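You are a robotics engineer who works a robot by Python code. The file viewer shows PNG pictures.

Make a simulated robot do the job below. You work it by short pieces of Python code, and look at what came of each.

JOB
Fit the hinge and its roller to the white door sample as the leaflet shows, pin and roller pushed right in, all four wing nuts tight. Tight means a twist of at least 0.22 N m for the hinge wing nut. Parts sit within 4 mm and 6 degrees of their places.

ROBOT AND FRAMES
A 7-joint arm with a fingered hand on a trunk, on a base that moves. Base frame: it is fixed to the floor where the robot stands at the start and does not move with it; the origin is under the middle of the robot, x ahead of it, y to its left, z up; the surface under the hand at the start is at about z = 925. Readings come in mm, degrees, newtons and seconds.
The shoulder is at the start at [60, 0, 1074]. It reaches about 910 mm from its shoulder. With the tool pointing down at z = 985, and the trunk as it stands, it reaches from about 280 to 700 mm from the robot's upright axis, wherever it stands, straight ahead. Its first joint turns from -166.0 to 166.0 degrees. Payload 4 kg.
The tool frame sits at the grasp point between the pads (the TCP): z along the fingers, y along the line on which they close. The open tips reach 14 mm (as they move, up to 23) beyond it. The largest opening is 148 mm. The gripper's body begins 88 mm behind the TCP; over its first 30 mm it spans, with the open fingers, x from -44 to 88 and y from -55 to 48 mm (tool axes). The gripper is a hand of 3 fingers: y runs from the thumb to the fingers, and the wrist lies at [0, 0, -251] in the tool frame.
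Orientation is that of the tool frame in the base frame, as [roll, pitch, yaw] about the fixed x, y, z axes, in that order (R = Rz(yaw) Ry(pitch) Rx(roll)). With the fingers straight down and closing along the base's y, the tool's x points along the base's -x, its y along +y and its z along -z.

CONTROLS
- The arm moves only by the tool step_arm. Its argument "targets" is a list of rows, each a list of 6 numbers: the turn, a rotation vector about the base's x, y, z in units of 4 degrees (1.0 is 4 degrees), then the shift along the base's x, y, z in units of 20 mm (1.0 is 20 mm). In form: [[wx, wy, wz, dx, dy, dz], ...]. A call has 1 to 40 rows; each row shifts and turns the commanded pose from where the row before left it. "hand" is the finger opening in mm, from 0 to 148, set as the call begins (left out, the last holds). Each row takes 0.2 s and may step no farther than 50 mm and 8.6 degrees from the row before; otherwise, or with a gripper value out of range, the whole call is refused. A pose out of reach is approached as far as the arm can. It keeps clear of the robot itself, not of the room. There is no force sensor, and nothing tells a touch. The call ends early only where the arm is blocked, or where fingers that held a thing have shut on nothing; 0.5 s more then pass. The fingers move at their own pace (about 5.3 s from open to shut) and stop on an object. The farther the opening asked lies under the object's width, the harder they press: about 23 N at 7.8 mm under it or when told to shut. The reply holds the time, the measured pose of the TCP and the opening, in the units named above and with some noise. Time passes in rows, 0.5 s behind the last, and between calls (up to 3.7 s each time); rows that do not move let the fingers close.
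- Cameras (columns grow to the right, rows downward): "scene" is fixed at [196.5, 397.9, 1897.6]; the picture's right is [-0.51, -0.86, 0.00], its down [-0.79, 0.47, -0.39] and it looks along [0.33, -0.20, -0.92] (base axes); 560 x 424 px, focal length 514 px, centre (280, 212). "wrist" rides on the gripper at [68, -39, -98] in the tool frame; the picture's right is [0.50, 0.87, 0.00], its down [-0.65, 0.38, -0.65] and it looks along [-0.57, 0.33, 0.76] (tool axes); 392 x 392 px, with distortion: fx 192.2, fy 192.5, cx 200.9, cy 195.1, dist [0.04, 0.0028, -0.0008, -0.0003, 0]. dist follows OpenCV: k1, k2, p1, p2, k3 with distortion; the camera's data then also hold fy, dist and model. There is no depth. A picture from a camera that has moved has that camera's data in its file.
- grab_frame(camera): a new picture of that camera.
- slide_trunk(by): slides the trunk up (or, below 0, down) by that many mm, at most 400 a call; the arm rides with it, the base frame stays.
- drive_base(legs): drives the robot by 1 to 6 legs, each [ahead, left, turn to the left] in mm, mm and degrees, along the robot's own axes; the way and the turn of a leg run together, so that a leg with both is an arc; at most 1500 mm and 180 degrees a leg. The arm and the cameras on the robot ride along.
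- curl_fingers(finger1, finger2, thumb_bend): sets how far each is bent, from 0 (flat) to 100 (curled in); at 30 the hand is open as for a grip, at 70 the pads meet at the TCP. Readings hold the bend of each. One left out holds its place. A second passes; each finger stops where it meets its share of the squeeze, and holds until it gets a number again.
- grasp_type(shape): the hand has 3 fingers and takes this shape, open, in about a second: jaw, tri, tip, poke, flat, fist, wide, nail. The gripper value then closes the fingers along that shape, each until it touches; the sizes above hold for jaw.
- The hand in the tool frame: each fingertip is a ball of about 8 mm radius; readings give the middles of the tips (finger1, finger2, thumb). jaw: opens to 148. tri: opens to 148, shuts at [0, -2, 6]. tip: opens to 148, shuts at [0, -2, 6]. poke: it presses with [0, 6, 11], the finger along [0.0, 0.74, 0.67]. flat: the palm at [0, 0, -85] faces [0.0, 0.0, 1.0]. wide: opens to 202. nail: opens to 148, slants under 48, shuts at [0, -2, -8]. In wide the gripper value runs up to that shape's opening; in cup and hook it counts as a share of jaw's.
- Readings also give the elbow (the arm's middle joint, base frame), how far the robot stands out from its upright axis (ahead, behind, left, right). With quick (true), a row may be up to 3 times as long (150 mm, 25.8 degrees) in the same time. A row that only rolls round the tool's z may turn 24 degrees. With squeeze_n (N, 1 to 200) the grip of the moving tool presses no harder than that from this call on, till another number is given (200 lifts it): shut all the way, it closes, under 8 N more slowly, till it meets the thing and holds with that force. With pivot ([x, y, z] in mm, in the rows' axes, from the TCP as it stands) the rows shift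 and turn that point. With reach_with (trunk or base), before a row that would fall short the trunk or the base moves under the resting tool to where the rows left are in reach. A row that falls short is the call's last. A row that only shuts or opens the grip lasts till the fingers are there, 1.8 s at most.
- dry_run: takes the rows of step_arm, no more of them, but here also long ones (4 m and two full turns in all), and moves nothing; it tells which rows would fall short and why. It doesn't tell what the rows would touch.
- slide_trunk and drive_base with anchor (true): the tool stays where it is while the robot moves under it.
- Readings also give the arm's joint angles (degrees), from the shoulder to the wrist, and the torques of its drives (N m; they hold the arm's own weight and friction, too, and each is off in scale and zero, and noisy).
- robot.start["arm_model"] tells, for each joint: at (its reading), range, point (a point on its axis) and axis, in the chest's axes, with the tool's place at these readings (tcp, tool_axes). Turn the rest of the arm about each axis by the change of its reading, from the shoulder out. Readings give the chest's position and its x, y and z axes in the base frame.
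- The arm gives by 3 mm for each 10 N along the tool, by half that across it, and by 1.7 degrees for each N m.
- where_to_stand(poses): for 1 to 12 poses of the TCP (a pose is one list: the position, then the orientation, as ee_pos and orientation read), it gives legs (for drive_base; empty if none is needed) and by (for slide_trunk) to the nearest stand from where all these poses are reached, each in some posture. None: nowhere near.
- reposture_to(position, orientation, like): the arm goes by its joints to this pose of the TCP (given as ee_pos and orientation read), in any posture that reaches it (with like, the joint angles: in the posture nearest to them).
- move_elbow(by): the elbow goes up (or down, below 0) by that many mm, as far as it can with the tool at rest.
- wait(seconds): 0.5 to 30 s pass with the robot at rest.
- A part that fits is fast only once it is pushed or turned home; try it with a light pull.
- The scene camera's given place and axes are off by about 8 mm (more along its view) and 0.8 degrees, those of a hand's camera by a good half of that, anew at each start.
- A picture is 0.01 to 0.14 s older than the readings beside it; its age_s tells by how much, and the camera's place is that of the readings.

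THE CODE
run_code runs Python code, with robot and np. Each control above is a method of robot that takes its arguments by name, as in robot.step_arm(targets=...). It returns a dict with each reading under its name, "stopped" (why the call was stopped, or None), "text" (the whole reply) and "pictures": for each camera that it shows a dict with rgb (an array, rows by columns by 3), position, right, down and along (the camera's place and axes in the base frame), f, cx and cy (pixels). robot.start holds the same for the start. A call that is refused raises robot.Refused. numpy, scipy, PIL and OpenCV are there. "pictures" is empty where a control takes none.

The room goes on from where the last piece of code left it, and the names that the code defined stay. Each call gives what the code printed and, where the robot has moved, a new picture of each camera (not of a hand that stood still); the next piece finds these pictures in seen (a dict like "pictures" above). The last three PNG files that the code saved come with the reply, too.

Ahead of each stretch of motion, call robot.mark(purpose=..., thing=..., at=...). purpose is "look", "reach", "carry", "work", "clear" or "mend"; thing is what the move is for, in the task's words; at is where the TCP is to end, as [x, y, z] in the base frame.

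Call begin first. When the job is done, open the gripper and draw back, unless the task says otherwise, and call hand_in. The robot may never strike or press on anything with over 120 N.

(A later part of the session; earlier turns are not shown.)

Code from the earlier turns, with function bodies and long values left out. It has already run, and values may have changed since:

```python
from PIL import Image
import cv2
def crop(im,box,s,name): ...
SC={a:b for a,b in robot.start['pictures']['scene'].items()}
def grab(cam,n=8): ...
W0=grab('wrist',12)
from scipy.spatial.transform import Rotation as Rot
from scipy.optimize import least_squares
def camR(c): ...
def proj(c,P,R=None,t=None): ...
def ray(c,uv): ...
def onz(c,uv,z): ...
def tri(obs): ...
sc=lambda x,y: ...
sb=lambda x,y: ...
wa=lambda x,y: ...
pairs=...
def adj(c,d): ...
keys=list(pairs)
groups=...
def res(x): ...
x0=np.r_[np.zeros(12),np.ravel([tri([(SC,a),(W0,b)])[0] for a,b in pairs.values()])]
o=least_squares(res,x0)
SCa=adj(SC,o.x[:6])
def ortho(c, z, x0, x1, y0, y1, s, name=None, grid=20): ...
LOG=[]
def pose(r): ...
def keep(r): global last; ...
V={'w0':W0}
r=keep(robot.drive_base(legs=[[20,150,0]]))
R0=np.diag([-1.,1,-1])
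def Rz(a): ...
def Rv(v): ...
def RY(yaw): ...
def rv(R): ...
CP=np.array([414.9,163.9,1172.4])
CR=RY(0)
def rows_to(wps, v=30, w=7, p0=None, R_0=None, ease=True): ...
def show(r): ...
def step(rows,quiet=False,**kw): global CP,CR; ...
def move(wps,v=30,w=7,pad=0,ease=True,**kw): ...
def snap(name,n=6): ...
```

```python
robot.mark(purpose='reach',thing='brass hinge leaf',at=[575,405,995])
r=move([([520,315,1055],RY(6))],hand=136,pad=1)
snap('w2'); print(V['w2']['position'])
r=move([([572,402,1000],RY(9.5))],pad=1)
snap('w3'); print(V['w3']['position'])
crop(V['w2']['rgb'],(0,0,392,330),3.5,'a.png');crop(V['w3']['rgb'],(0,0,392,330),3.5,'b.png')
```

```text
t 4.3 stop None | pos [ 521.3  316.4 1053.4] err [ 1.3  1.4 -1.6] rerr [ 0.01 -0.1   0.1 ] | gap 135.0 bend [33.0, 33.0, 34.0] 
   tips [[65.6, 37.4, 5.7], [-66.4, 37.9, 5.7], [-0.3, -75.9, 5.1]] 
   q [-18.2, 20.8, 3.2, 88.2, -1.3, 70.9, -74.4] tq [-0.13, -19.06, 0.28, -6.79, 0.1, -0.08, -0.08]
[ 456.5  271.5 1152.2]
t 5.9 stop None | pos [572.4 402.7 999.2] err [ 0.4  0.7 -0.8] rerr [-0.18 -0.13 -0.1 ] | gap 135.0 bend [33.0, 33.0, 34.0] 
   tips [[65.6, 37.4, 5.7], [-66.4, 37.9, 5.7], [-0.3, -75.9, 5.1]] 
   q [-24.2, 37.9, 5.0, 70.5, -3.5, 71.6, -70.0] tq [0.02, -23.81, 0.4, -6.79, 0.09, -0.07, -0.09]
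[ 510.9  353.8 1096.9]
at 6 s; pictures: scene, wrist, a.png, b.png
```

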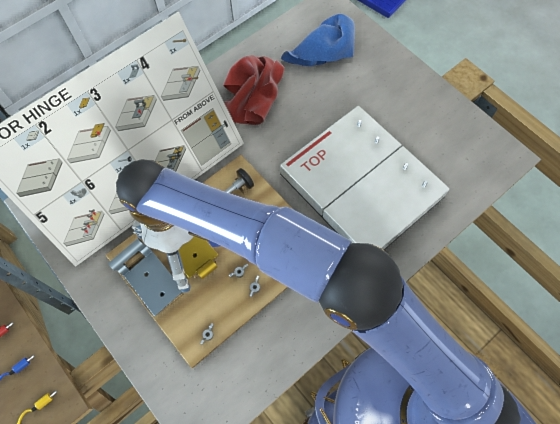

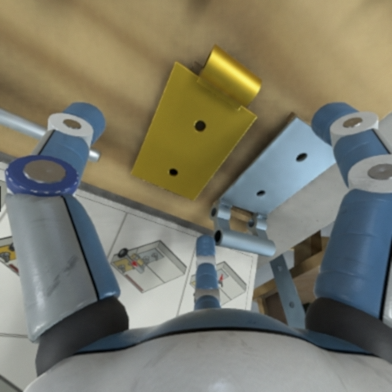

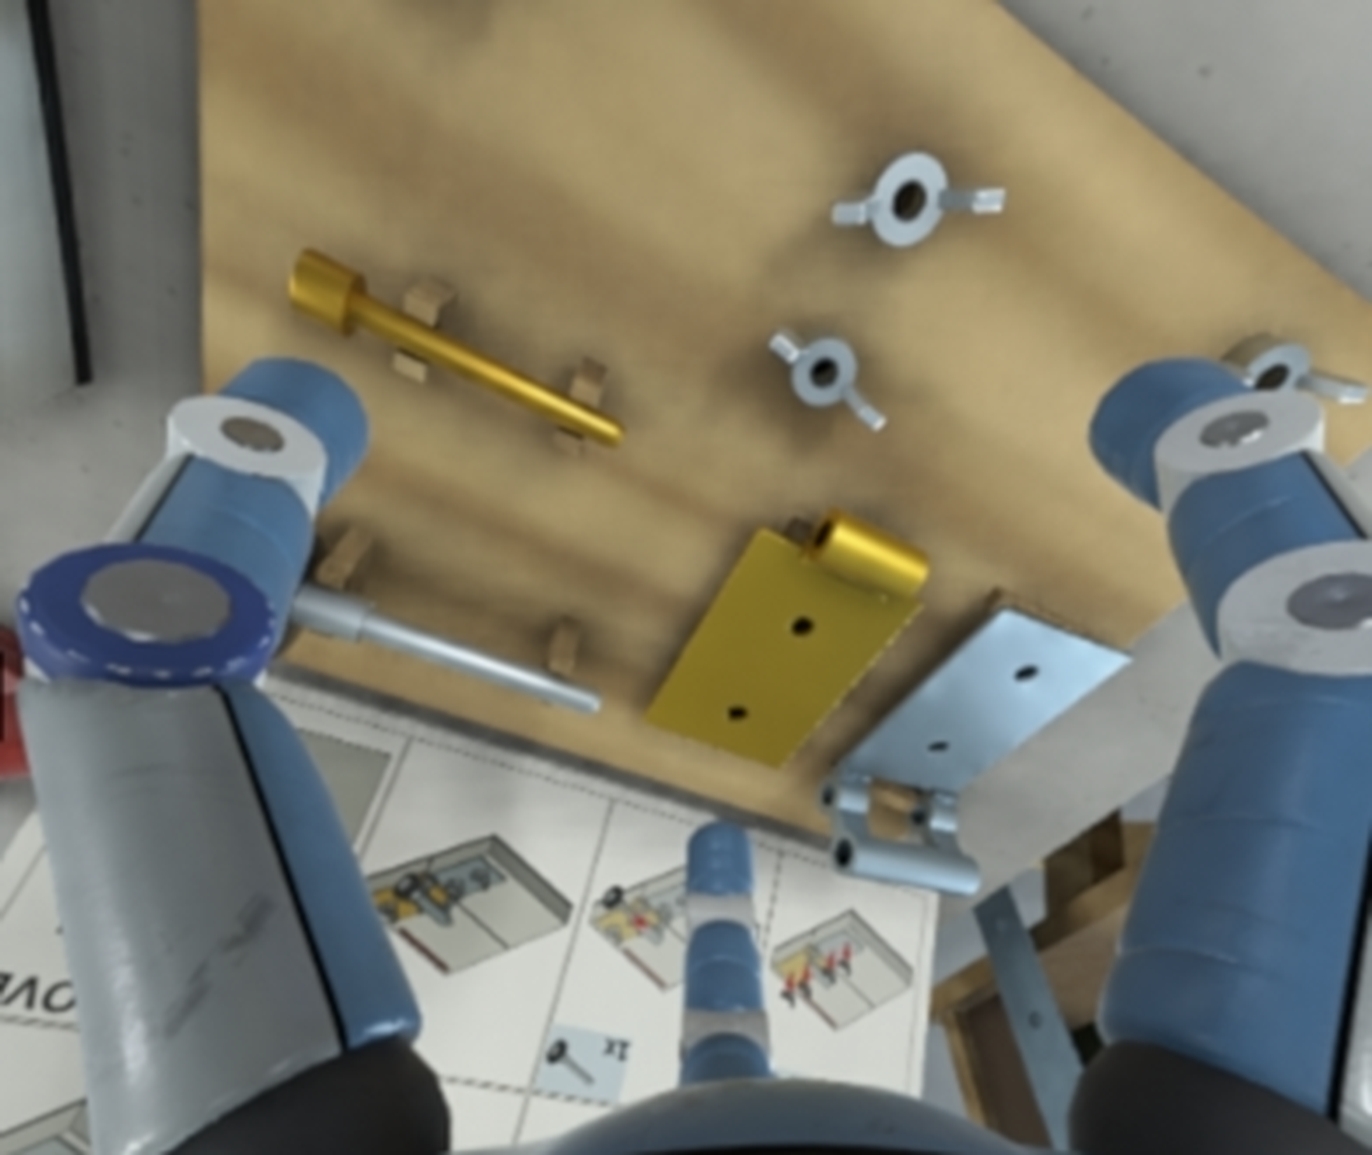

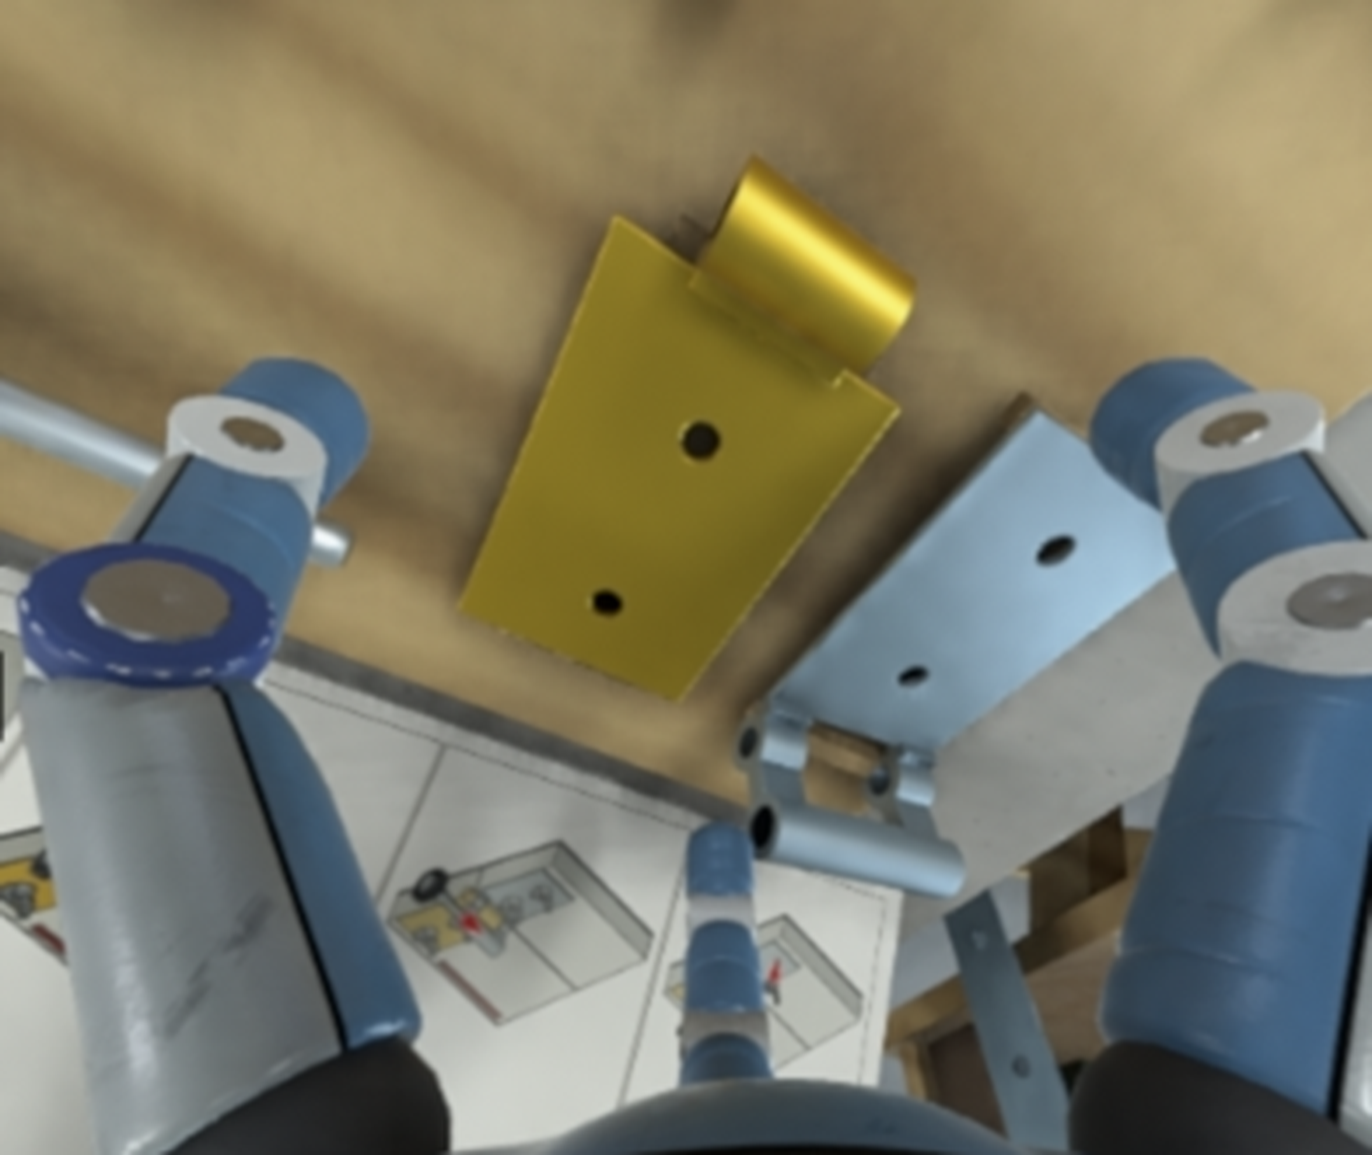

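```python
AM=robot.start['arm_model']
def fk(q):
    T=np.eye(4)
    for a,p,ax,qq in zip(AM['at'],AM['point'],AM['axis'],q):
        ax=np.array(ax)/np.linalg.norm(ax);R=Rv(ax*(qq-a));M=np.eye(4);M[:3,:3]=R;M[:3,3]=np.array(p)-R@np.array(p);T=T@M
    return T[:3,:3]@np.array(AM['tcp'])+T[:3,3], T[:3,:3]@np.array(AM['tool_axes']).T
for k,v in V.items():
    p,R=pose(v['r']); pf,Rf=fk(v['r']['joint angles'])
    print(k,R.T@(v['position']-p),rv(R.T@camR(v)),'fk',p-pf,rv(R@Rf.T),v['r']['chest position'],v['r']['chest axes'][0])
def blob(c,uv,rad=5,dark=True):
    g=c['rgb'].mean(2) ; u,v=uv
    for it in range(4):
        ys,xs=np.mgrid[int(v-rad-1):int(v+rad+2),int(u-rad-1):int(u+rad+2)]
        m=np.hypot(xs+.5-u,ys+.5-v)<=rad; a=g[ys,xs]
        bg=np.percentile(a[m],75); lo=a[m].min(); w=np.clip((bg-.3*(bg-lo)-a)/(.4*(bg-lo)),0,1)*m
        u,v=(w*(xs+.5)).sum()/w.sum(),(w*(ys+.5)).sum()/w.sum()
    return (u,v)
V['s']=SC
OBS={}
def ob(view,d,f=lambda x,y:(x,y),sig=.5):
    for k,uv in d.items():
        p=f(*uv[:2]); s=sig
        if len(uv)>2:
            p2=blob(V[view],p,uv[2]); 
            if np.hypot(p2[0]-p[0],p2[1]-p[1])>.8: print('blob moved',view,k,np.array(p2)-p)
            p=p2; s=.2
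        OBS[(view,k)]=(np.array(p),s)
for k,(a,b) in pairs.items():
    if k in('pinhead','pintip','wheel','rtip'): continue
    bl=k[0]=='n' or k[1]=='h'
    ob('s',{k:a+((3.5,) if bl else ())}); ob('w0',{k:b+((3,) if bl else ())})
ob('s',{'n4':(588,972,3.5),'gh2':(360,771,3.5),'bFR':(484,388),'bFL':(338,495),'bNR':(641,573),'bNL':(496,690),'gNR':(467,752),'gNL':(328,877)},sb)
ob('w1',{'n1':(390,239,3.5),'n2':(626,417,3.2),'n3':(678,329,3.5),'n4':(955,397,3.2),'bh1':(562,644,3),'bh2':(616,575,3),'gh1':(740,659,3),'gh2':(809,597,3),'dFL':(78,511),'seamL':(143,238),'redL':(60,490),'boardNR':(313,60),'bFR':(486,652),'bFL':(596,684),'bNR':(580,515),'gNR':(783,552),'gNL':(893,577)},lambda x,y:(130+x/5,90+y/5))
f35=lambda x,y:(x/3.5,y/3.5)
ob('w2',{'n2':(824,372,7),'n3':(909,200,8),'bh1':(738,713,4.5),'bh2':(802,626,5),'gh1':(938,746,4),'gh2':(1026,672,5),'bFR':(646,719),'bFL':(779,768),'bNR':(762,528),'bNL':(922,604),'gNR':(1005,609),'gNL':(1133,657),'tubeR':(843,852),'gkR':(828,796)},f35)
ob('w3',{'bh1':(607,602,7),'bh2':(701,441,9),'gh1':(913,675,6),'gh2':(1055,550,8),'bFR':(459,607),'bFL':(680,702),'bNR':(617,217),'bNL':(900,409),'gNR':(1037,410),'tubeR':(763,826),'gkR':(748,742)},f35)
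CM=np.mean([pose(V[k]['r'])[1].T@(V[k]['position']-pose(V[k]['r'])[0]) for k in V if k!='s'],0)
CMR=Rot.from_matrix([pose(V[k]['r'])[1].T@camR(V[k]) for k in V if k!='s']).mean().as_matrix()
print(CM,CMR.T)
def toolpose(v):
    p,R=pose(v['r']); R2=camR(v)@CMR.T; Rm=Rot.from_matrix([R,R2]).mean().as_matrix()
    return (p+v['position']-Rm@CM)/2,Rm
def mkcam(v,p,R,m):
    c=dict(v); c['position']=p+R@(CM+m[:3]); c['right'],c['down'],c['along']=(R@Rv(m[3:6])@CMR).T; c['tp']=p;c['tR']=R; return c
groups={'door':['dFL','dFR','dNL','seamL','redL','redR'],'s':['s1','s2','s3','s4'],'n':['n1','n2','n3','n4'],'b':['bh1','bh2','bFR','bFL','bNR','bNL'],'g':['gh1','gh2','gNR','gNL']}
TOBS=[]
def BA(verbose=True):
    global C,PT,MOUNT
    vs=sorted({v for v,k in OBS if v!='s'}); ks=sorted({k for v,k in OBS if sum(kk==k for _,kk in OBS)>1})
    tp={v:toolpose(V[v]) for v in vs}
    idx={v:[k for k in ks if (v,k) in OBS] for v in vs+['s']}
    def cams(x):
        c={'s':adj(SC,x[:6])}
        for i,v in enumerate(vs):
            d=x[12+6*i:18+6*i]; c[v]=mkcam(V[v],tp[v][0]+d[:3],Rv(d[3:])@tp[v][1],x[6:12])
        return c
    n0=12+6*len(vs)
    def res(x,det=False):
        c=cams(x);P=x[n0:].reshape(-1,3)
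        r=[x[:3]/8,x[3:6]/.8,x[6:9]/3,x[9:12]/.4,(x[12:n0].reshape(-1,6)/np.array([.4]*3+[.08]*3)).ravel()]
        for v in idx:
            if not idx[v]: continue
            e=(proj(c[v],P[[ks.index(k) for k in idx[v]]])-np.array([OBS[v,k][0] for k in idx[v]]))/np.array([OBS[v,k][1] for k in idx[v]])[:,None]
            if det:
                for k,ee in zip(idx[v],e):
                    if abs(ee).max()>2.5: print('outlier',v,k,ee)
            r.append(e.ravel())
        ct=mkcam(W0,np.zeros(3),np.eye(3),x[6:12])
        for Pt,uv,s in TOBS: r.append((proj(ct,Pt)[0]-uv)/s)
        for g in groups.values():
            z=P[[ks.index(k) for k in g if k in ks],2]; r.append((z-z.mean())/.3)
        return np.concatenate(r)
    x0=np.r_[np.zeros(n0),np.ravel([tri([(V[v],OBS[v,kk][0]) for v,kk in OBS if kk==k])[0] for k in ks])]
    o=least_squares(res,x0,loss='soft_l1',f_scale=2); res(o.x,True)
    sd=np.sqrt(np.diag(np.linalg.inv(o.jac.T@o.jac)))
    C=cams(o.x);PT=dict(zip(ks,o.x[n0:].reshape(-1,3)));MOUNT=o.x[6:12]
    print('cost',o.cost,len(o.fun)-len(x0),'scene',o.x[:6],'mount',MOUNT,'sd',sd[6:12])
    if verbose:
        for k,s in zip(ks,sd[n0:].reshape(-1,3)): print(k,PT[k],s)
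BA()
```

```text
w0 [ 67.2  -38.57 -99.53] [-37.03 -21.31  57.29] fk [  -0.01    0.77 1073.12] [-0.12 -0.02  0.06] [0.4, 0.2, 1073.7] [1.0, 0.0, 0.0]
w1 [ 66.77 -39.35 -97.83] [-37.12 -21.39  57.28] fk [  18.69  150.87 1073.82] [-0.12 -0.02  0.16] [20.1, 149.5, 1073.8] [1.0, 0.0014, 0.0]
w2 [ 69.03 -37.76 -98.92] [-36.93 -21.33  57.29] fk [  19.62  150.61 1072.79] [0.05 0.06 0.09] [20.3, 149.4, 1073.8] [1.0, 0.0014, -0.0002]
w3 [ 68.49 -38.54 -97.69] [-36.99 -21.35  57.29] fk [  18.75  150.64 1073.2 ] [-0.03  0.11  0.15] [20.2, 149.4, 1073.8] [1.0, 0.0014, -0.0001]
[ 67.87 -38.56 -98.49] [[ 0.5   0.87 -0.  ]
 [-0.65  0.38 -0.65]
 [-0.57  0.33  0.76]]
outlier w0 n2 [0.06 3.36]
outlier w2 gNR [-0.24 -3.29]
outlier s gNR [-1.74  3.92]
outlier s gh1 [ 2.95 -2.29]
cost 51.134144964962886 111 scene [ 11.58   3.05 -17.12   0.6   -0.29  -0.4 ] mount [ 0.4  -1.21 -1.75 -0.26 -0.1  -0.03] sd [2.85 2.86 3.12 0.13 0.19 0.14]
bFL [625.71 437.37 944.77] [3.16 3.05 3.27]
bFR [635.78 369.09 944.88] [3.22 3.04 3.27]
bNL [524.63 420.86 944.8 ] [2.96 2.94 3.27]
bNR [535.97 352.46 944.81] [3.01 2.93 3.27]
bh1 [609.29 399.59 944.86] [3.1  2.99 3.26]
bh2 [558.22 391.27 944.84] [3.   2.94 3.26]
boardNR [435.13 160.36 931.73] [3.16 3.   3.77]
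dFL [629.77 156.04 963.51] [3.45 3.16 3.36]
dFR [665.08 -58.53 963.51] [3.88 3.36 3.36]
dNL [376.33 115.34 963.43] [3.07 3.02 3.36]
gNL [493.62 505.4  945.29] [2.92 2.99 3.28]
gNR [506.22 444.19 945.61] [2.93 2.93 3.29]
gh1 [572.75 485.57 944.65] [3.   2.99 3.29]
gh2 [522.51 478.95 945.6 ] [2.92 2.93 3.26]
gkR [617.02 457.66 956.51] [5.43 5.57 6.71]
n1 [469.16 211.   945.73] [3.06 2.92 3.22]
n2 [486.08 334.89 945.45] [2.97 2.88 3.23]
n3 [444.63 324.77 945.71] [2.93 2.85 3.22]
n4 [413.5  440.87 945.67] [2.84 2.83 3.23]
redL [622.97 145.06 963.54] [3.45 3.16 3.36]
redR [642.05  27.44 963.56] [3.68 3.28 3.36]
s1 [622.86 -30.94 972.86] [3.86 3.27 3.67]
s2 [572.04 -39.42 972.86] [3.72 3.21 3.68]
s3 [492.88 -51.62 972.87] [3.5  3.13 3.68]
s4 [442.29 -60.13 972.87] [3.38 3.08 3.68]
seamL [503.66 134.63 963.53] [3.2  3.04 3.36]
tubeR [623.5  467.99 978.88] [7.15 7.57 7.61]
at 6 s; pictures: none, as the robot has not moved
```

```python
def sph(c,P,r,n=48):
    P=np.array(P,float);d=P-c['position'];D=np.linalg.norm(d);d/=D;a=np.cross(d,[0.1,0.2,1]);a/=np.linalg.norm(a);b=np.cross(d,a)
    t=np.linspace(0,2*np.pi,n);rr=r*np.sqrt(1-r*r/D/D)
    return P-d*r*r/D+rr*(np.outer(np.cos(t),a)+np.outer(np.sin(t),b))
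def circ(P,ax,r,n=40):
    d=np.array(ax,float);d/=np.linalg.norm(d);a=np.cross(d,[0.31,0.2,.7]);a/=np.linalg.norm(a);b=np.cross(d,a);t=np.linspace(0,2*np.pi,n)
    return np.array(P)+r*(np.outer(np.cos(t),a)+np.outer(np.sin(t),b))
def line(a,b,n=20): return np.linspace(a,b,n)
def view(c,box,s,curves=(),name=None,ticks=True,gamma=1):
    I=Image.fromarray((255*(c['rgb'].clip(0,255)/255)**gamma).astype(np.uint8)).crop(box); I=np.array(I.resize((int(I.width*s),int(I.height*s)),Image.BICUBIC))
    for cu in curves:
        uv=(proj(c,cu)-box[:2])*s
        for p in uv: cv2.circle(I,(int(p[0]),int(p[1])),1 if len(uv)>1 else 3,(255,0,0),-1)
    if ticks:
        for u in range((box[0]//10+1)*10,box[2],10):
            x=int((u-box[0])*s);cv2.line(I,(x,0),(x,6),(255,0,255));cv2.putText(I,str(u),(x-12,18),0,.4,(255,0,255))
        for v in range((box[1]//10+1)*10,box[3],10):
            y=int((v-box[1])*s);cv2.line(I,(0,y),(6,y),(255,0,255));cv2.putText(I,str(v),(8,y+4),0,.4,(255,0,255))
    if name: Image.fromarray(I).save(name)
    return I
def tcam(v,m=None): return mkcam(v,np.zeros(3),np.eye(3),MOUNT if m is None else m)
def tipview(ks,name,m=None):
    ims=[]
    for k in ks:
        c=tcam(V[k],m);row=[]
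        for t in V[k]['r']['fingertips']:
            u,v=proj(c,t)[0].astype(int); row.append(view(c,(u-30,v-30,u+30,v+30),8,[sph(c,t,8)]))
        ims.append(np.hstack(row))
    Image.fromarray(np.vstack(ims)).save(name)
tipview(['w1','w3'],'a.png')
```

```text
at 6 s; pictures: a.png
```

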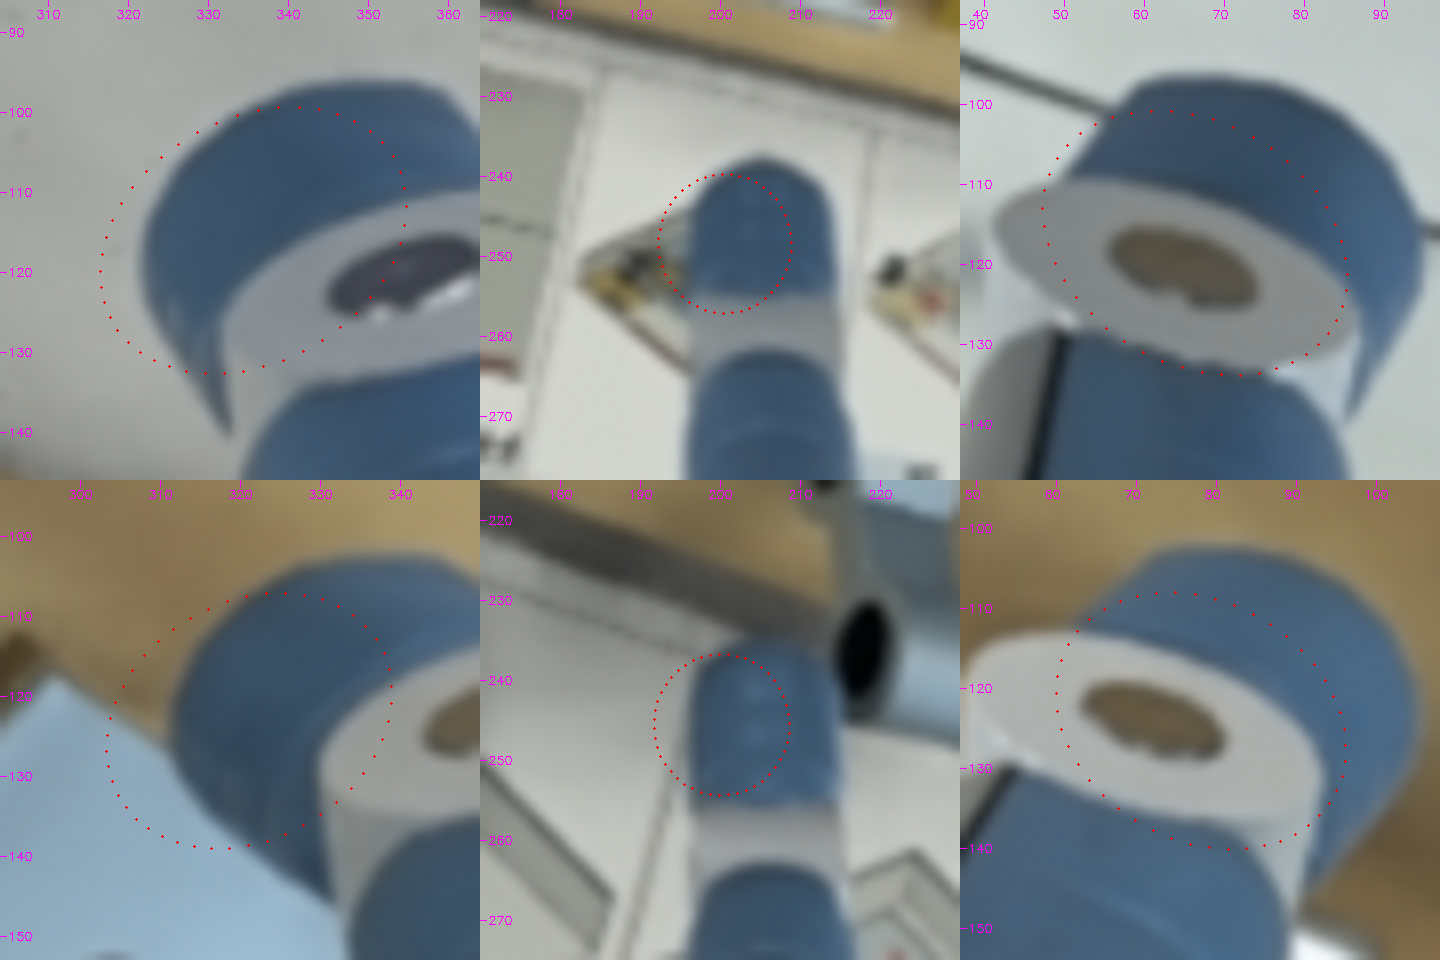

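```python
SIL=[]
for k,L in {'w1':[[(321.5,118),(324,107.5),(331,101),(338,97.5),(347,95.7)],[(196.3,248),(198,241.5),(205.5,237.3),(213,242),(214.6,248)],[(68,96.3),(80,98),(88,103.5),(93.5,111),(95.3,118)]],
 'w3':[[(311.3,124),(314,115),(321,107.8),(338,101.6)],[(196,245),(205.5,234.7),(215,245)],[(80,102.2),(92,104.6),(101,112),(105.6,122)]]}.items():
    for t,l in zip(V[k]['r']['fingertips'],L):
        for uv in l: SIL.append((np.array(t),uv))
def f(x):
    c=tcam(W0,np.r_[x[:3],MOUNT[3:]])
    return [np.linalg.norm(np.cross(t-c['position'],ray(c,uv)))-x[3] for t,uv in SIL]
o=least_squares(f,[0,0,0,8]);print(o.x,o.fun)
tipview(['w1','w3'],'a.png',np.r_[o.x[:3],MOUNT[3:]])
M1=o.x[:3]
view(V['w3'],(0,90,130,350),5,name='b.png');view(V['w3'],(262,90,392,350),5,name='c.png');
```

```text
[-2.96 -4.59 -2.49  8.94] [ 0.86  1.19  0.54 -0.06 -0.67 -0.11 -0.16  0.08 -0.26 -0.09 -0.12  0.1  -0.   -0.06 -0.13 -0.64 -0.62 -0.64  0.2  -0.31 -0.34  0.4   0.54  0.43
  0.07 -0.18]
at 6 s; pictures: a.png, b.png, c.png
```

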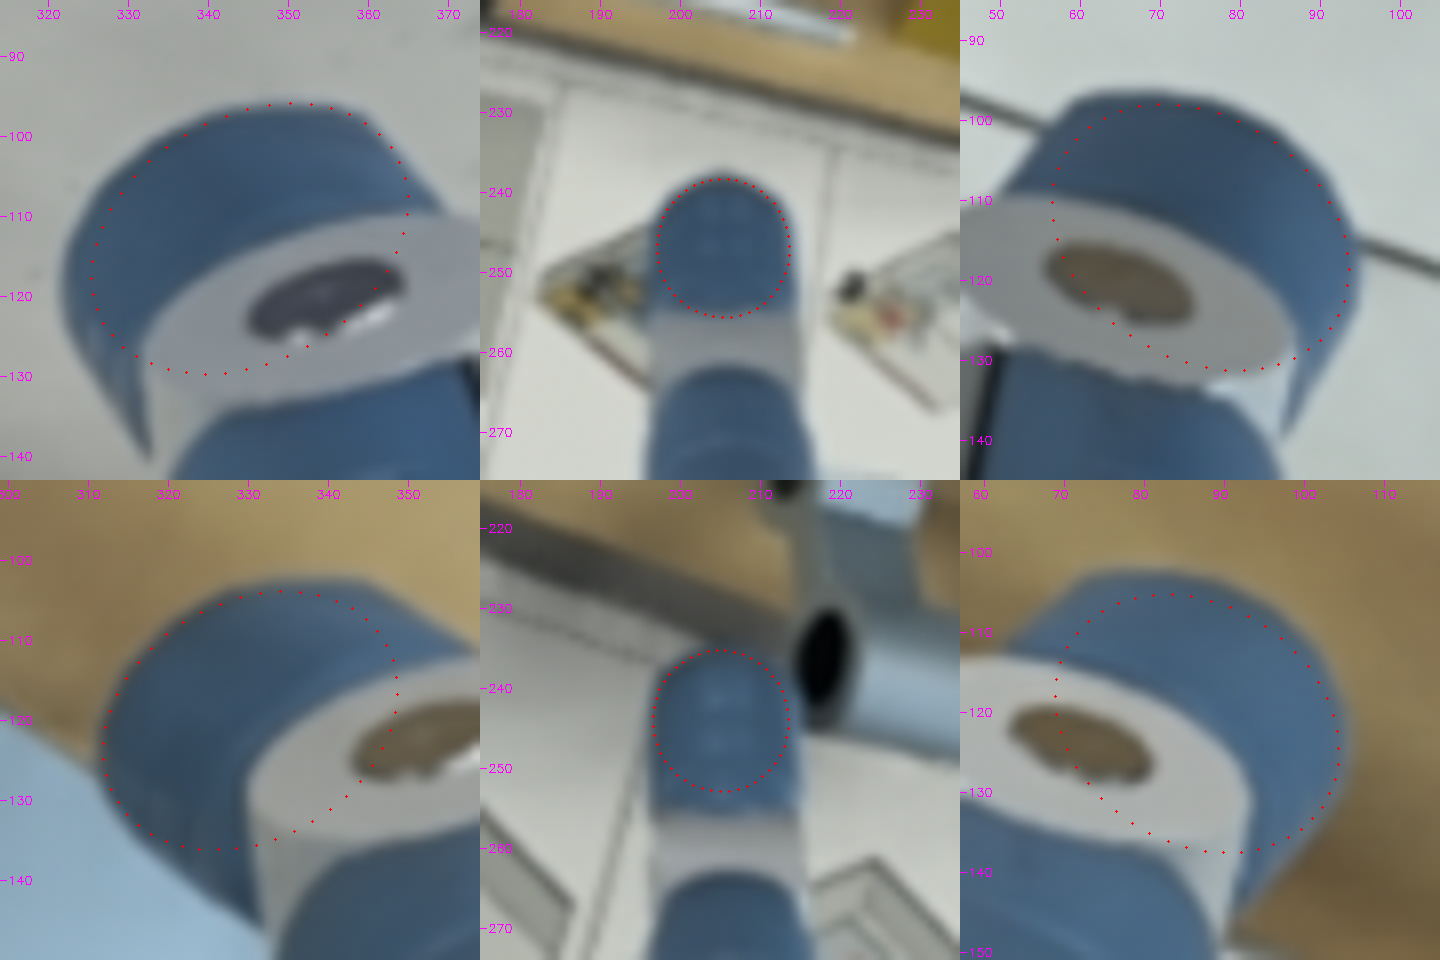

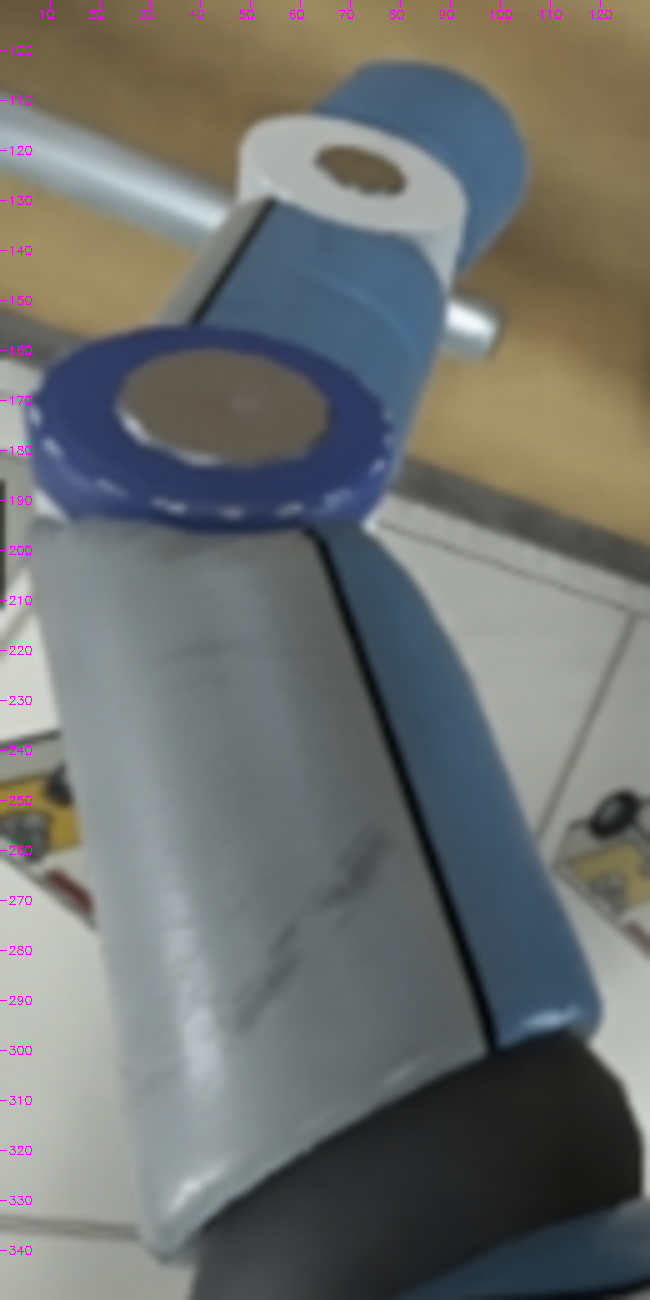

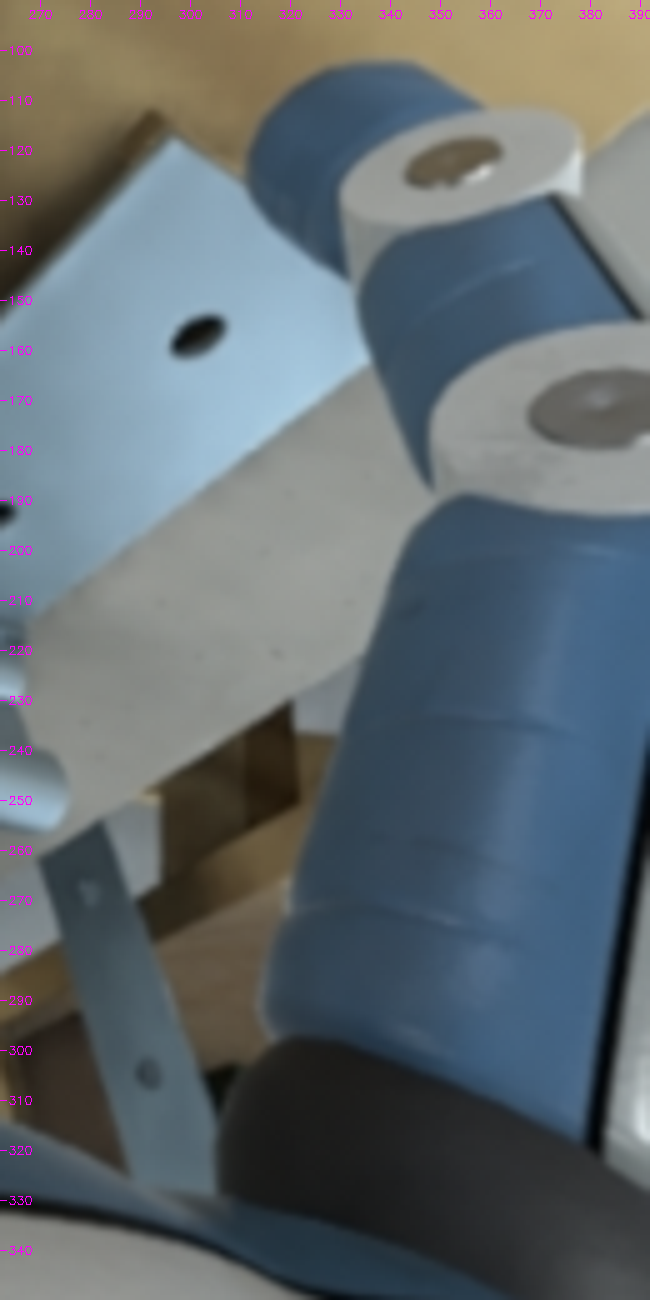

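```python
import inspect
MPRI=np.array([-3,-4.6,-2.5]);MSD=np.array([1.,1.,1.2])
def BA(verbose=True,only=None):
    global C,PT,MOUNT
    vs=sorted({v for v,k in OBS if v!='s'}); ks=sorted({k for v,k in OBS if sum(kk==k for _,kk in OBS)>1})
    tp={v:toolpose(V[v]) for v in vs}
    idx={v:[k for k in ks if (v,k) in OBS] for v in vs+['s']}
    II={v:([ks.index(k) for k in idx[v]],np.array([OBS[v,k][0] for k in idx[v]]),np.array([OBS[v,k][1] for k in idx[v]])[:,None]) for v in idx if idx[v]}
    def cams(x):
        c={'s':adj(SC,x[:6])}
        for i,v in enumerate(vs):
            d=x[12+6*i:18+6*i]; c[v]=mkcam(V[v],tp[v][0]+d[:3],Rv(d[3:])@tp[v][1],x[6:12])
        return c
    n0=12+6*len(vs)
    def res(x,det=False):
        c=cams(x);P=x[n0:].reshape(-1,3)
        r=[x[:3]/10,x[3:6]/.8,(x[6:9]-MPRI)/MSD,x[9:12]/.4,(x[12:n0].reshape(-1,6)/np.array([.4]*3+[.08]*3)).ravel()]
        for v,(ii,uv,sg) in II.items():
            e=(proj(c[v],P[ii])-uv)/sg
            if det:
                for k,ee in zip(idx[v],e):
                    if abs(ee).max()>3: print('outlier',v,k,ee)
            r.append(e.ravel())
        for g in groups.values():
            z=P[[ks.index(k) for k in g if k in ks],2]
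            if len(z): r.append((z-z.mean())/.3)
        return np.concatenate(r)
    x0=np.r_[np.zeros(n0),np.ravel([tri([(V[v],OBS[v,kk][0]) for v,kk in OBS if kk==k])[0] for k in ks])]
    o=least_squares(res,x0,loss='soft_l1',f_scale=2); res(o.x,True)
    sd=np.sqrt(np.diag(np.linalg.inv(o.jac.T@o.jac)))
    C=cams(o.x);PT=dict(zip(ks,o.x[n0:].reshape(-1,3)));MOUNT=o.x[6:12]
    print('cost',o.cost,len(o.fun)-len(x0),'scene',o.x[:6],'mount',MOUNT,'sd',sd[6:12])
    if verbose:
        for k,s in zip(ks,sd[n0:].reshape(-1,3)):
            if only is None or k[0] in only: print(k,PT[k],s)
OBS['s','gh1']=(OBS['s','gh1'][0],.4);OBS['s','gh2']=(OBS['s','gh2'][0],.4)
BA()
def onplane(c,uv,p,n):
    d=ray(c,uv);n=np.array(n,float);return c['position']+d*((np.array(p)-c['position'])@n)/(d@n)
c=tcam(W0)
print(onplane(c,(72,124),[9,0,0],[1,0,0]),onplane(c,(44.5,171),[13,0,0],[1,0,0]))
n=np.array([.5,-.866,0]);e=np.array([.866,.5,0])
for uv,d in (((352.5,122.3),9),((382,171.5),10),((330,129),9),((348,178),10)):
    p=onplane(c,uv,n*d,n);print(p@e,p[2])
ortho(C['w3'],PT['bh1'][2],480,660,330,540,5,'a.png');
```

```text
outlier w0 n2 [0.05 3.27]
outlier w2 gNR [-0.26 -3.14]
outlier s gNR [-1.62  3.62]
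cost 43.94254000740642 111 scene [ 15.31   0.3  -15.11   0.62  -0.27  -0.45] mount [-2.94 -4.64 -2.68 -0.33 -0.06  0.02] sd [1.   0.99 1.2  0.13 0.19 0.13]
bFL [629.59 434.61 945.5 ] [1.46 1.34 1.54]
bFR [639.57 366.22 945.61] [1.54 1.26 1.53]
bNL [528.39 418.19 945.53] [1.22 1.24 1.53]
bNR [539.67 349.68 945.54] [1.25 1.16 1.53]
bh1 [613.12 396.79 945.58] [1.35 1.21 1.52]
bh2 [561.99 388.51 945.58] [1.24 1.16 1.51]
boardNR [438.54 157.4  932.33] [1.59 1.31 2.44]
dFL [633.51 152.9  963.96] [1.85 1.36 1.74]
dFR [668.62 -61.96 963.96] [2.44 1.54 1.74]
dNL [379.7  112.39 963.89] [1.48 1.42 1.73]
gNL [497.34 502.64 946.5 ] [1.27 1.46 1.6 ]
gNR [509.98 441.32 946.83] [1.21 1.29 1.61]
gh1 [576.24 482.01 946.26] [1.29 1.38 1.61]
gh2 [526.31 476.25 946.62] [1.19 1.31 1.57]
gkR [620.81 454.79 957.42] [4.66 4.85 6.06]
n1 [472.64 208.05 946.45] [1.39 1.15 1.44]
n2 [489.71 332.13 946.18] [1.24 1.14 1.45]
n3 [448.2  322.03 946.45] [1.22 1.14 1.42]
n4 [417.14 438.34 946.43] [1.18 1.27 1.45]
redL [626.68 141.9  963.99] [1.86 1.36 1.74]
redR [645.68  24.14 964.01] [2.17 1.49 1.74]
s1 [626.46 -34.34 973.21] [2.46 1.47 2.33]
s2 [575.58 -42.8  973.22] [2.29 1.44 2.33]
s3 [496.29 -54.96 973.23] [2.01 1.38 2.33]
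s4 [445.62 -63.45 973.22] [1.85 1.35 2.34]
seamL [507.21 131.56 963.98] [1.56 1.29 1.73]
tubeR [627.34 465.11 979.78] [6.58 7.03 7.02]
[  9.   -74.57 -16.94] [ 13.   -66.63 -52.03]
75.23701716739717 -16.758439740102773
66.6714764433093 -48.99310569961368
67.78547612383105 -14.325470123005374
58.58280626695095 -46.77820946015308
at 6 s; pictures: a.png
```

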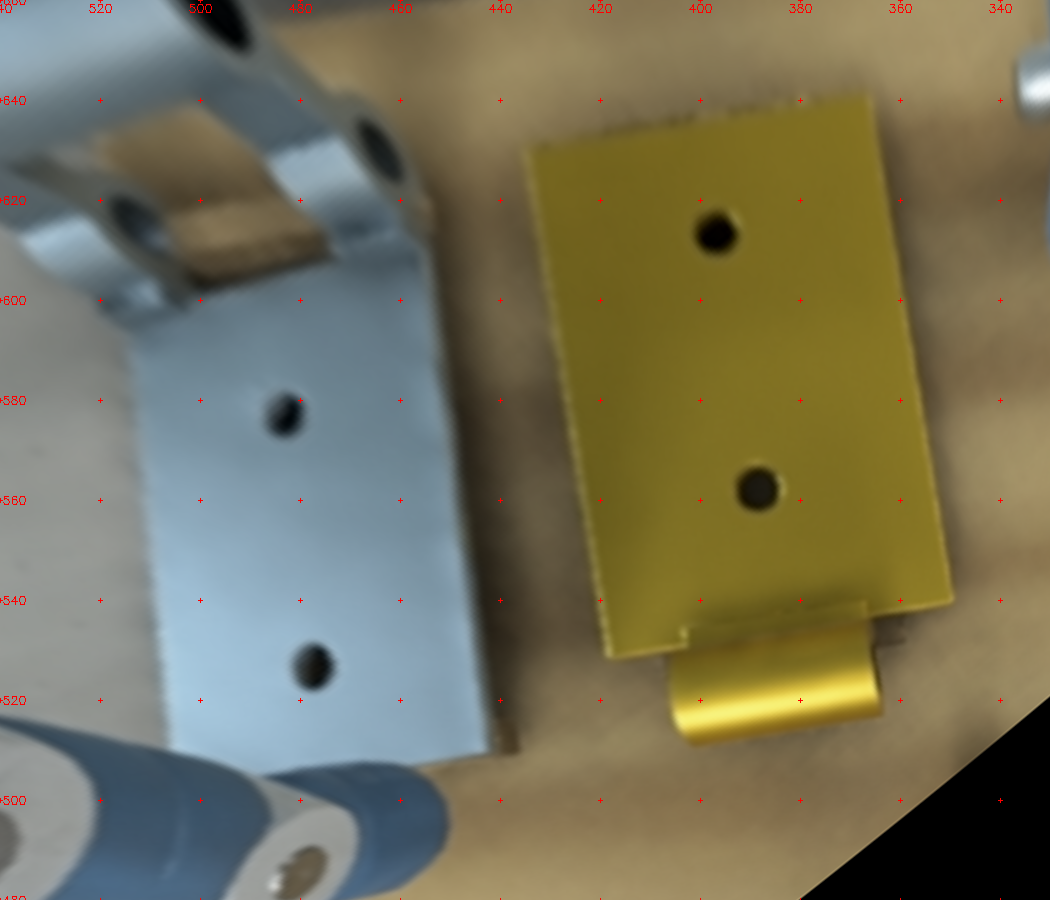

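```python
yb=9.2; ex=Rz(yb)[:,0]; ey=Rz(yb)[:,1]; ez=np.array([0,0,1.])
bm=(PT['bh1']+PT['bh2'])/2
G=bm-13*ex+26.7*ey; G[2]=943.8+6
robot.mark(purpose='reach',thing='brass hinge leaf',at=G.tolist())
r=keep(robot.curl_fingers(finger1=53.5,finger2=53.5,thumb_bend=33.5)); show(r)
r=move([(G+[0,0,22],RY(yb))],v=15,pad=1)
snap('w4')
def cam(k):
    p,R=toolpose(V[k]); return mkcam(V[k],p,R,MOUNT)
def tips(r=None):
    r=r or last; p,R=pose(r); return p+np.array(r['fingertips'])@R.T
print(tips())
view(cam('w4'),(40,20,380,330),3.5,[[PT[k]] for k in PT if k[0] in 'bg' and k!='boardNR']+[line(t,t-[0,0,22],5) for t in tips()]+[circ(t-[0,0,22],ez,8) for t in tips()],'a.png');
```

```text
t 7.2 stop None | pos [572.3 402.5 999.4] err [ 0.3  0.5 -0.6] rerr [-0.07 -0.21 -0.1 ] | gap 89.9 bend [52.0, 52.0, 34.0] 
   tips [[34.7, 20.3, 6.0], [-35.9, 20.3, 6.3], [0.5, -78.3, 5.8]] 
   q [-24.2, 37.8, 5.0, 70.7, -3.5, 71.5, -70.1] tq [-0.26, -23.4, 0.4, -7.01, 0.01, -0.03, -0.06]
t 8.9 stop None | pos [571.9 416.6 971.8] err [ 1.45 -0.33  0.  ] rerr [-0.15 -0.33  0.1 ] | gap 90.7 bend [53.0, 53.0, 34.0] 
   tips [[34.1, 20.3, 6.5], [-34.0, 18.2, 6.3], [0.3, -79.8, 5.4]] 
   q [-25.5, 40.2, 5.2, 71.4, -3.8, 68.2, -68.4] tq [-0.76, -23.46, 0.76, -7.34, 0.17, -0.18, -0.1]
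[[535.01 431.11 965.05]
 [602.55 440.04 965.61]
 [584.53 337.79 966.68]]
at 9 s; pictures: scene, wrist, a.png
```

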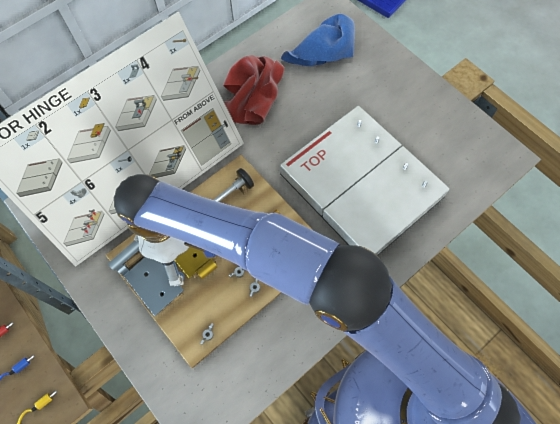

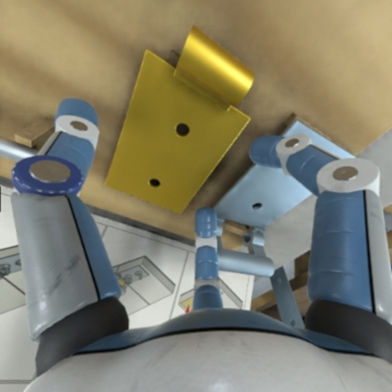

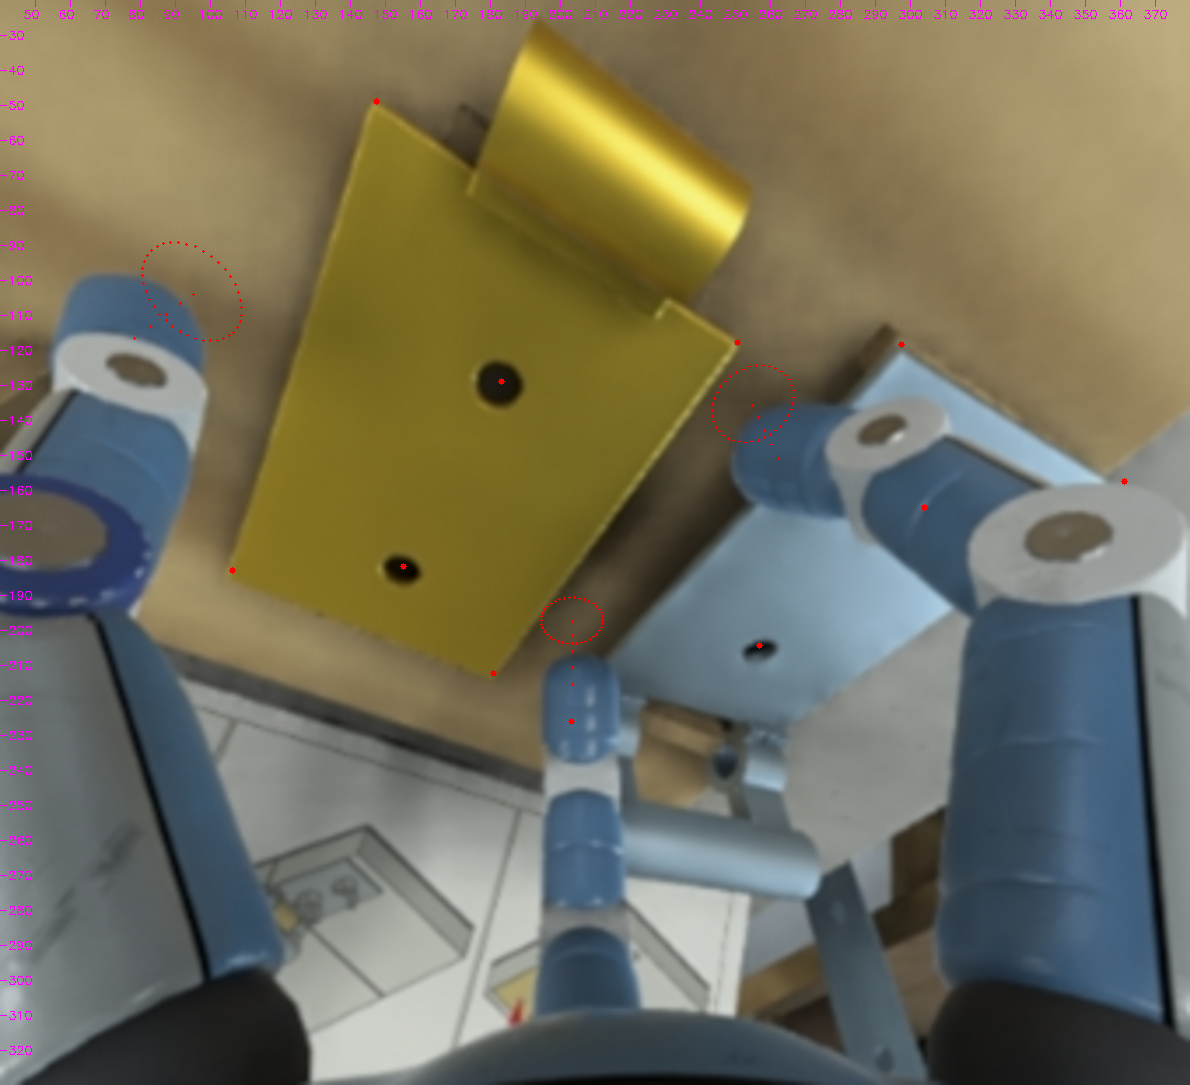

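```python
G=G+2*ex+0.8*ey
r=move([(G,RY(yb))],v=8)
snap('w5')
r=keep(robot.curl_fingers(finger1=62,finger2=62,thumb_bend=43)); show(r)
snap('w6')
print(tips())
view(cam('w6'),(40,0,380,310),3.5,[[PT[k]] for k in PT if k[0] in 'bg' and k!='boardNR']+[sph(cam('w6'),t,8) for t in tips()],'a.png');
```

```text
t 10.5 stop None | pos [572.1 416.6 952.4] err [-0.2  -1.44  2.6 ] rerr [ 0.13 -0.18  0.  ] | gap 90.9 bend [53.0, 53.0, 34.0] 
   tips [[33.9, 20.1, 5.7], [-35.2, 20.9, 5.2], [0.3, -79.8, 5.4]] 
   q [-25.2, 41.7, 5.3, 72.7, -3.9, 65.6, -68.5] tq [-1.09, -21.85, 0.64, -5.68, 0.07, -0.19, -0.07]
t 11.8 stop None | pos [573.  417.5 955.1] err [ 0.7  -0.54  5.3 ] rerr [ 0.36 -0.35  0.2 ] | gap 72.4 bend [53.0, 53.0, 45.0] 
   tips [[33.5, 19.4, 7.2], [-31.7, 20.5, 8.9], [-0.3, -60.8, 7.4]] 
   q [-25.0, 41.4, 5.4, 72.7, -3.7, 65.6, -68.7] tq [-1.18, -16.73, 0.74, -3.12, 0.25, -0.09, -0.03]
[[536.82 431.21 947.77]
 [600.98 442.96 946.53]
 [583.27 357.61 947.38]]
at 12 s; pictures: scene, wrist, a.png
```

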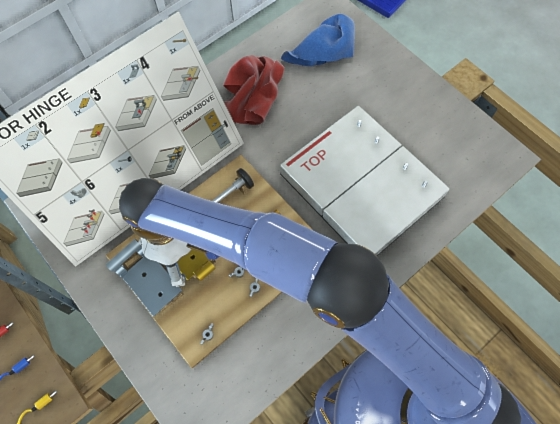

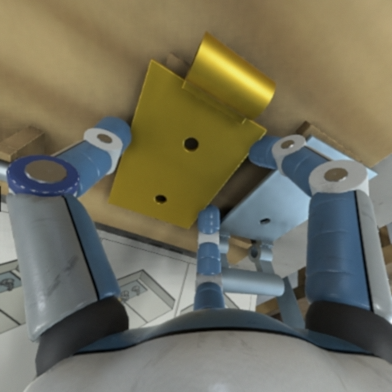

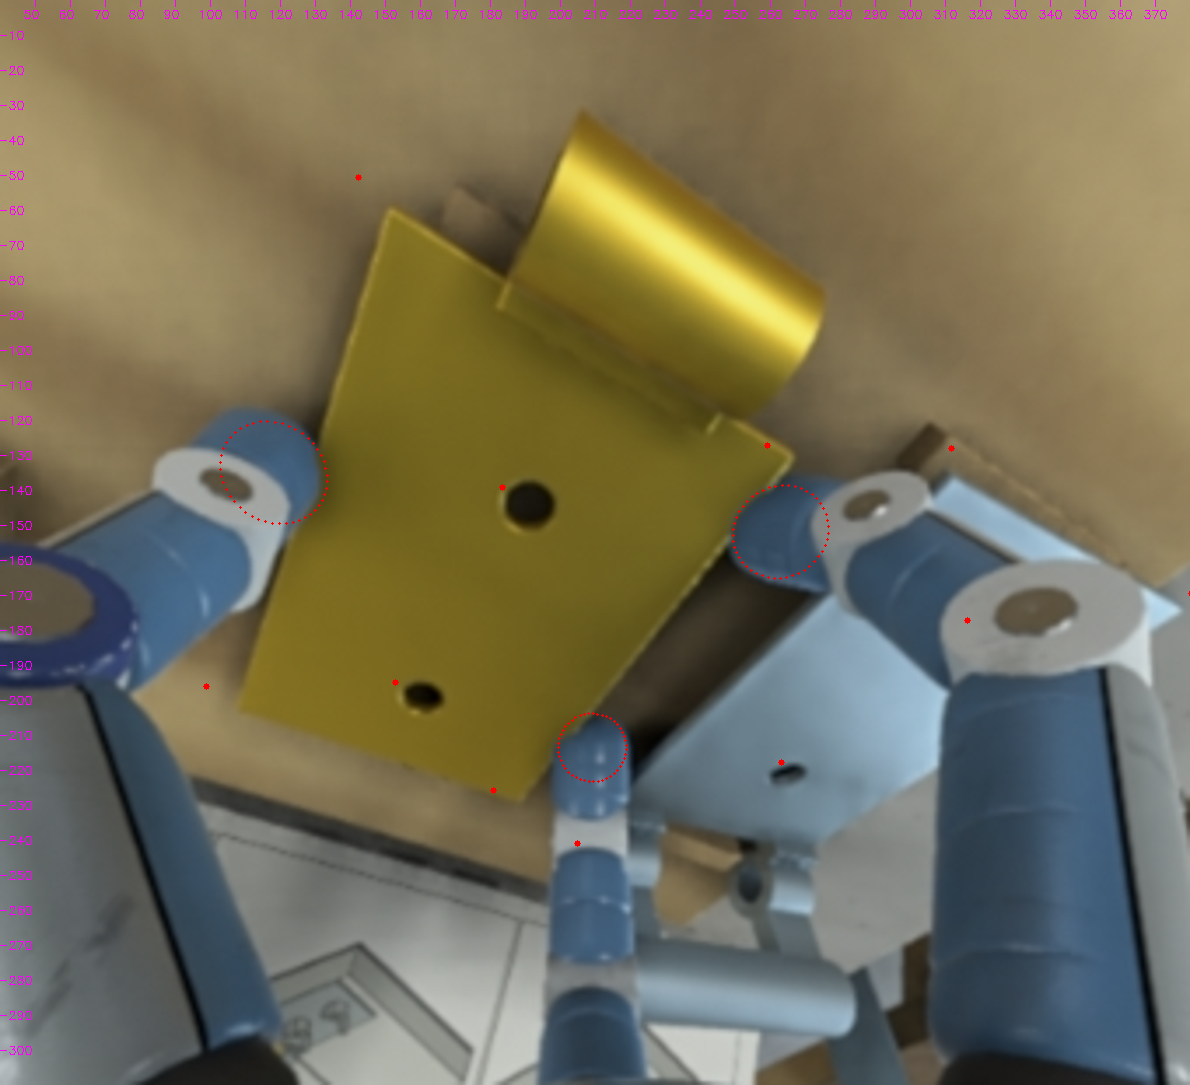

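```python
ims=[]
for k in ['w4','w5','w6']:
    c=cam(k); ims.append(view(c,(180,90,392,300),5,[[PT[k]] for k in PT if k[0] in 'bg' and k!='boardNR']+[sph(c,t,8) for t in tips(V[k]['r'])],gamma=.7))
Image.fromarray(ims[1]).save('a.png');Image.fromarray(ims[2]).save('b.png')
view(cam('w2'),(170,135,340,265),7,name='c.png',gamma=.7);
```

```text
at 12 s; pictures: a.png, b.png, c.png
```

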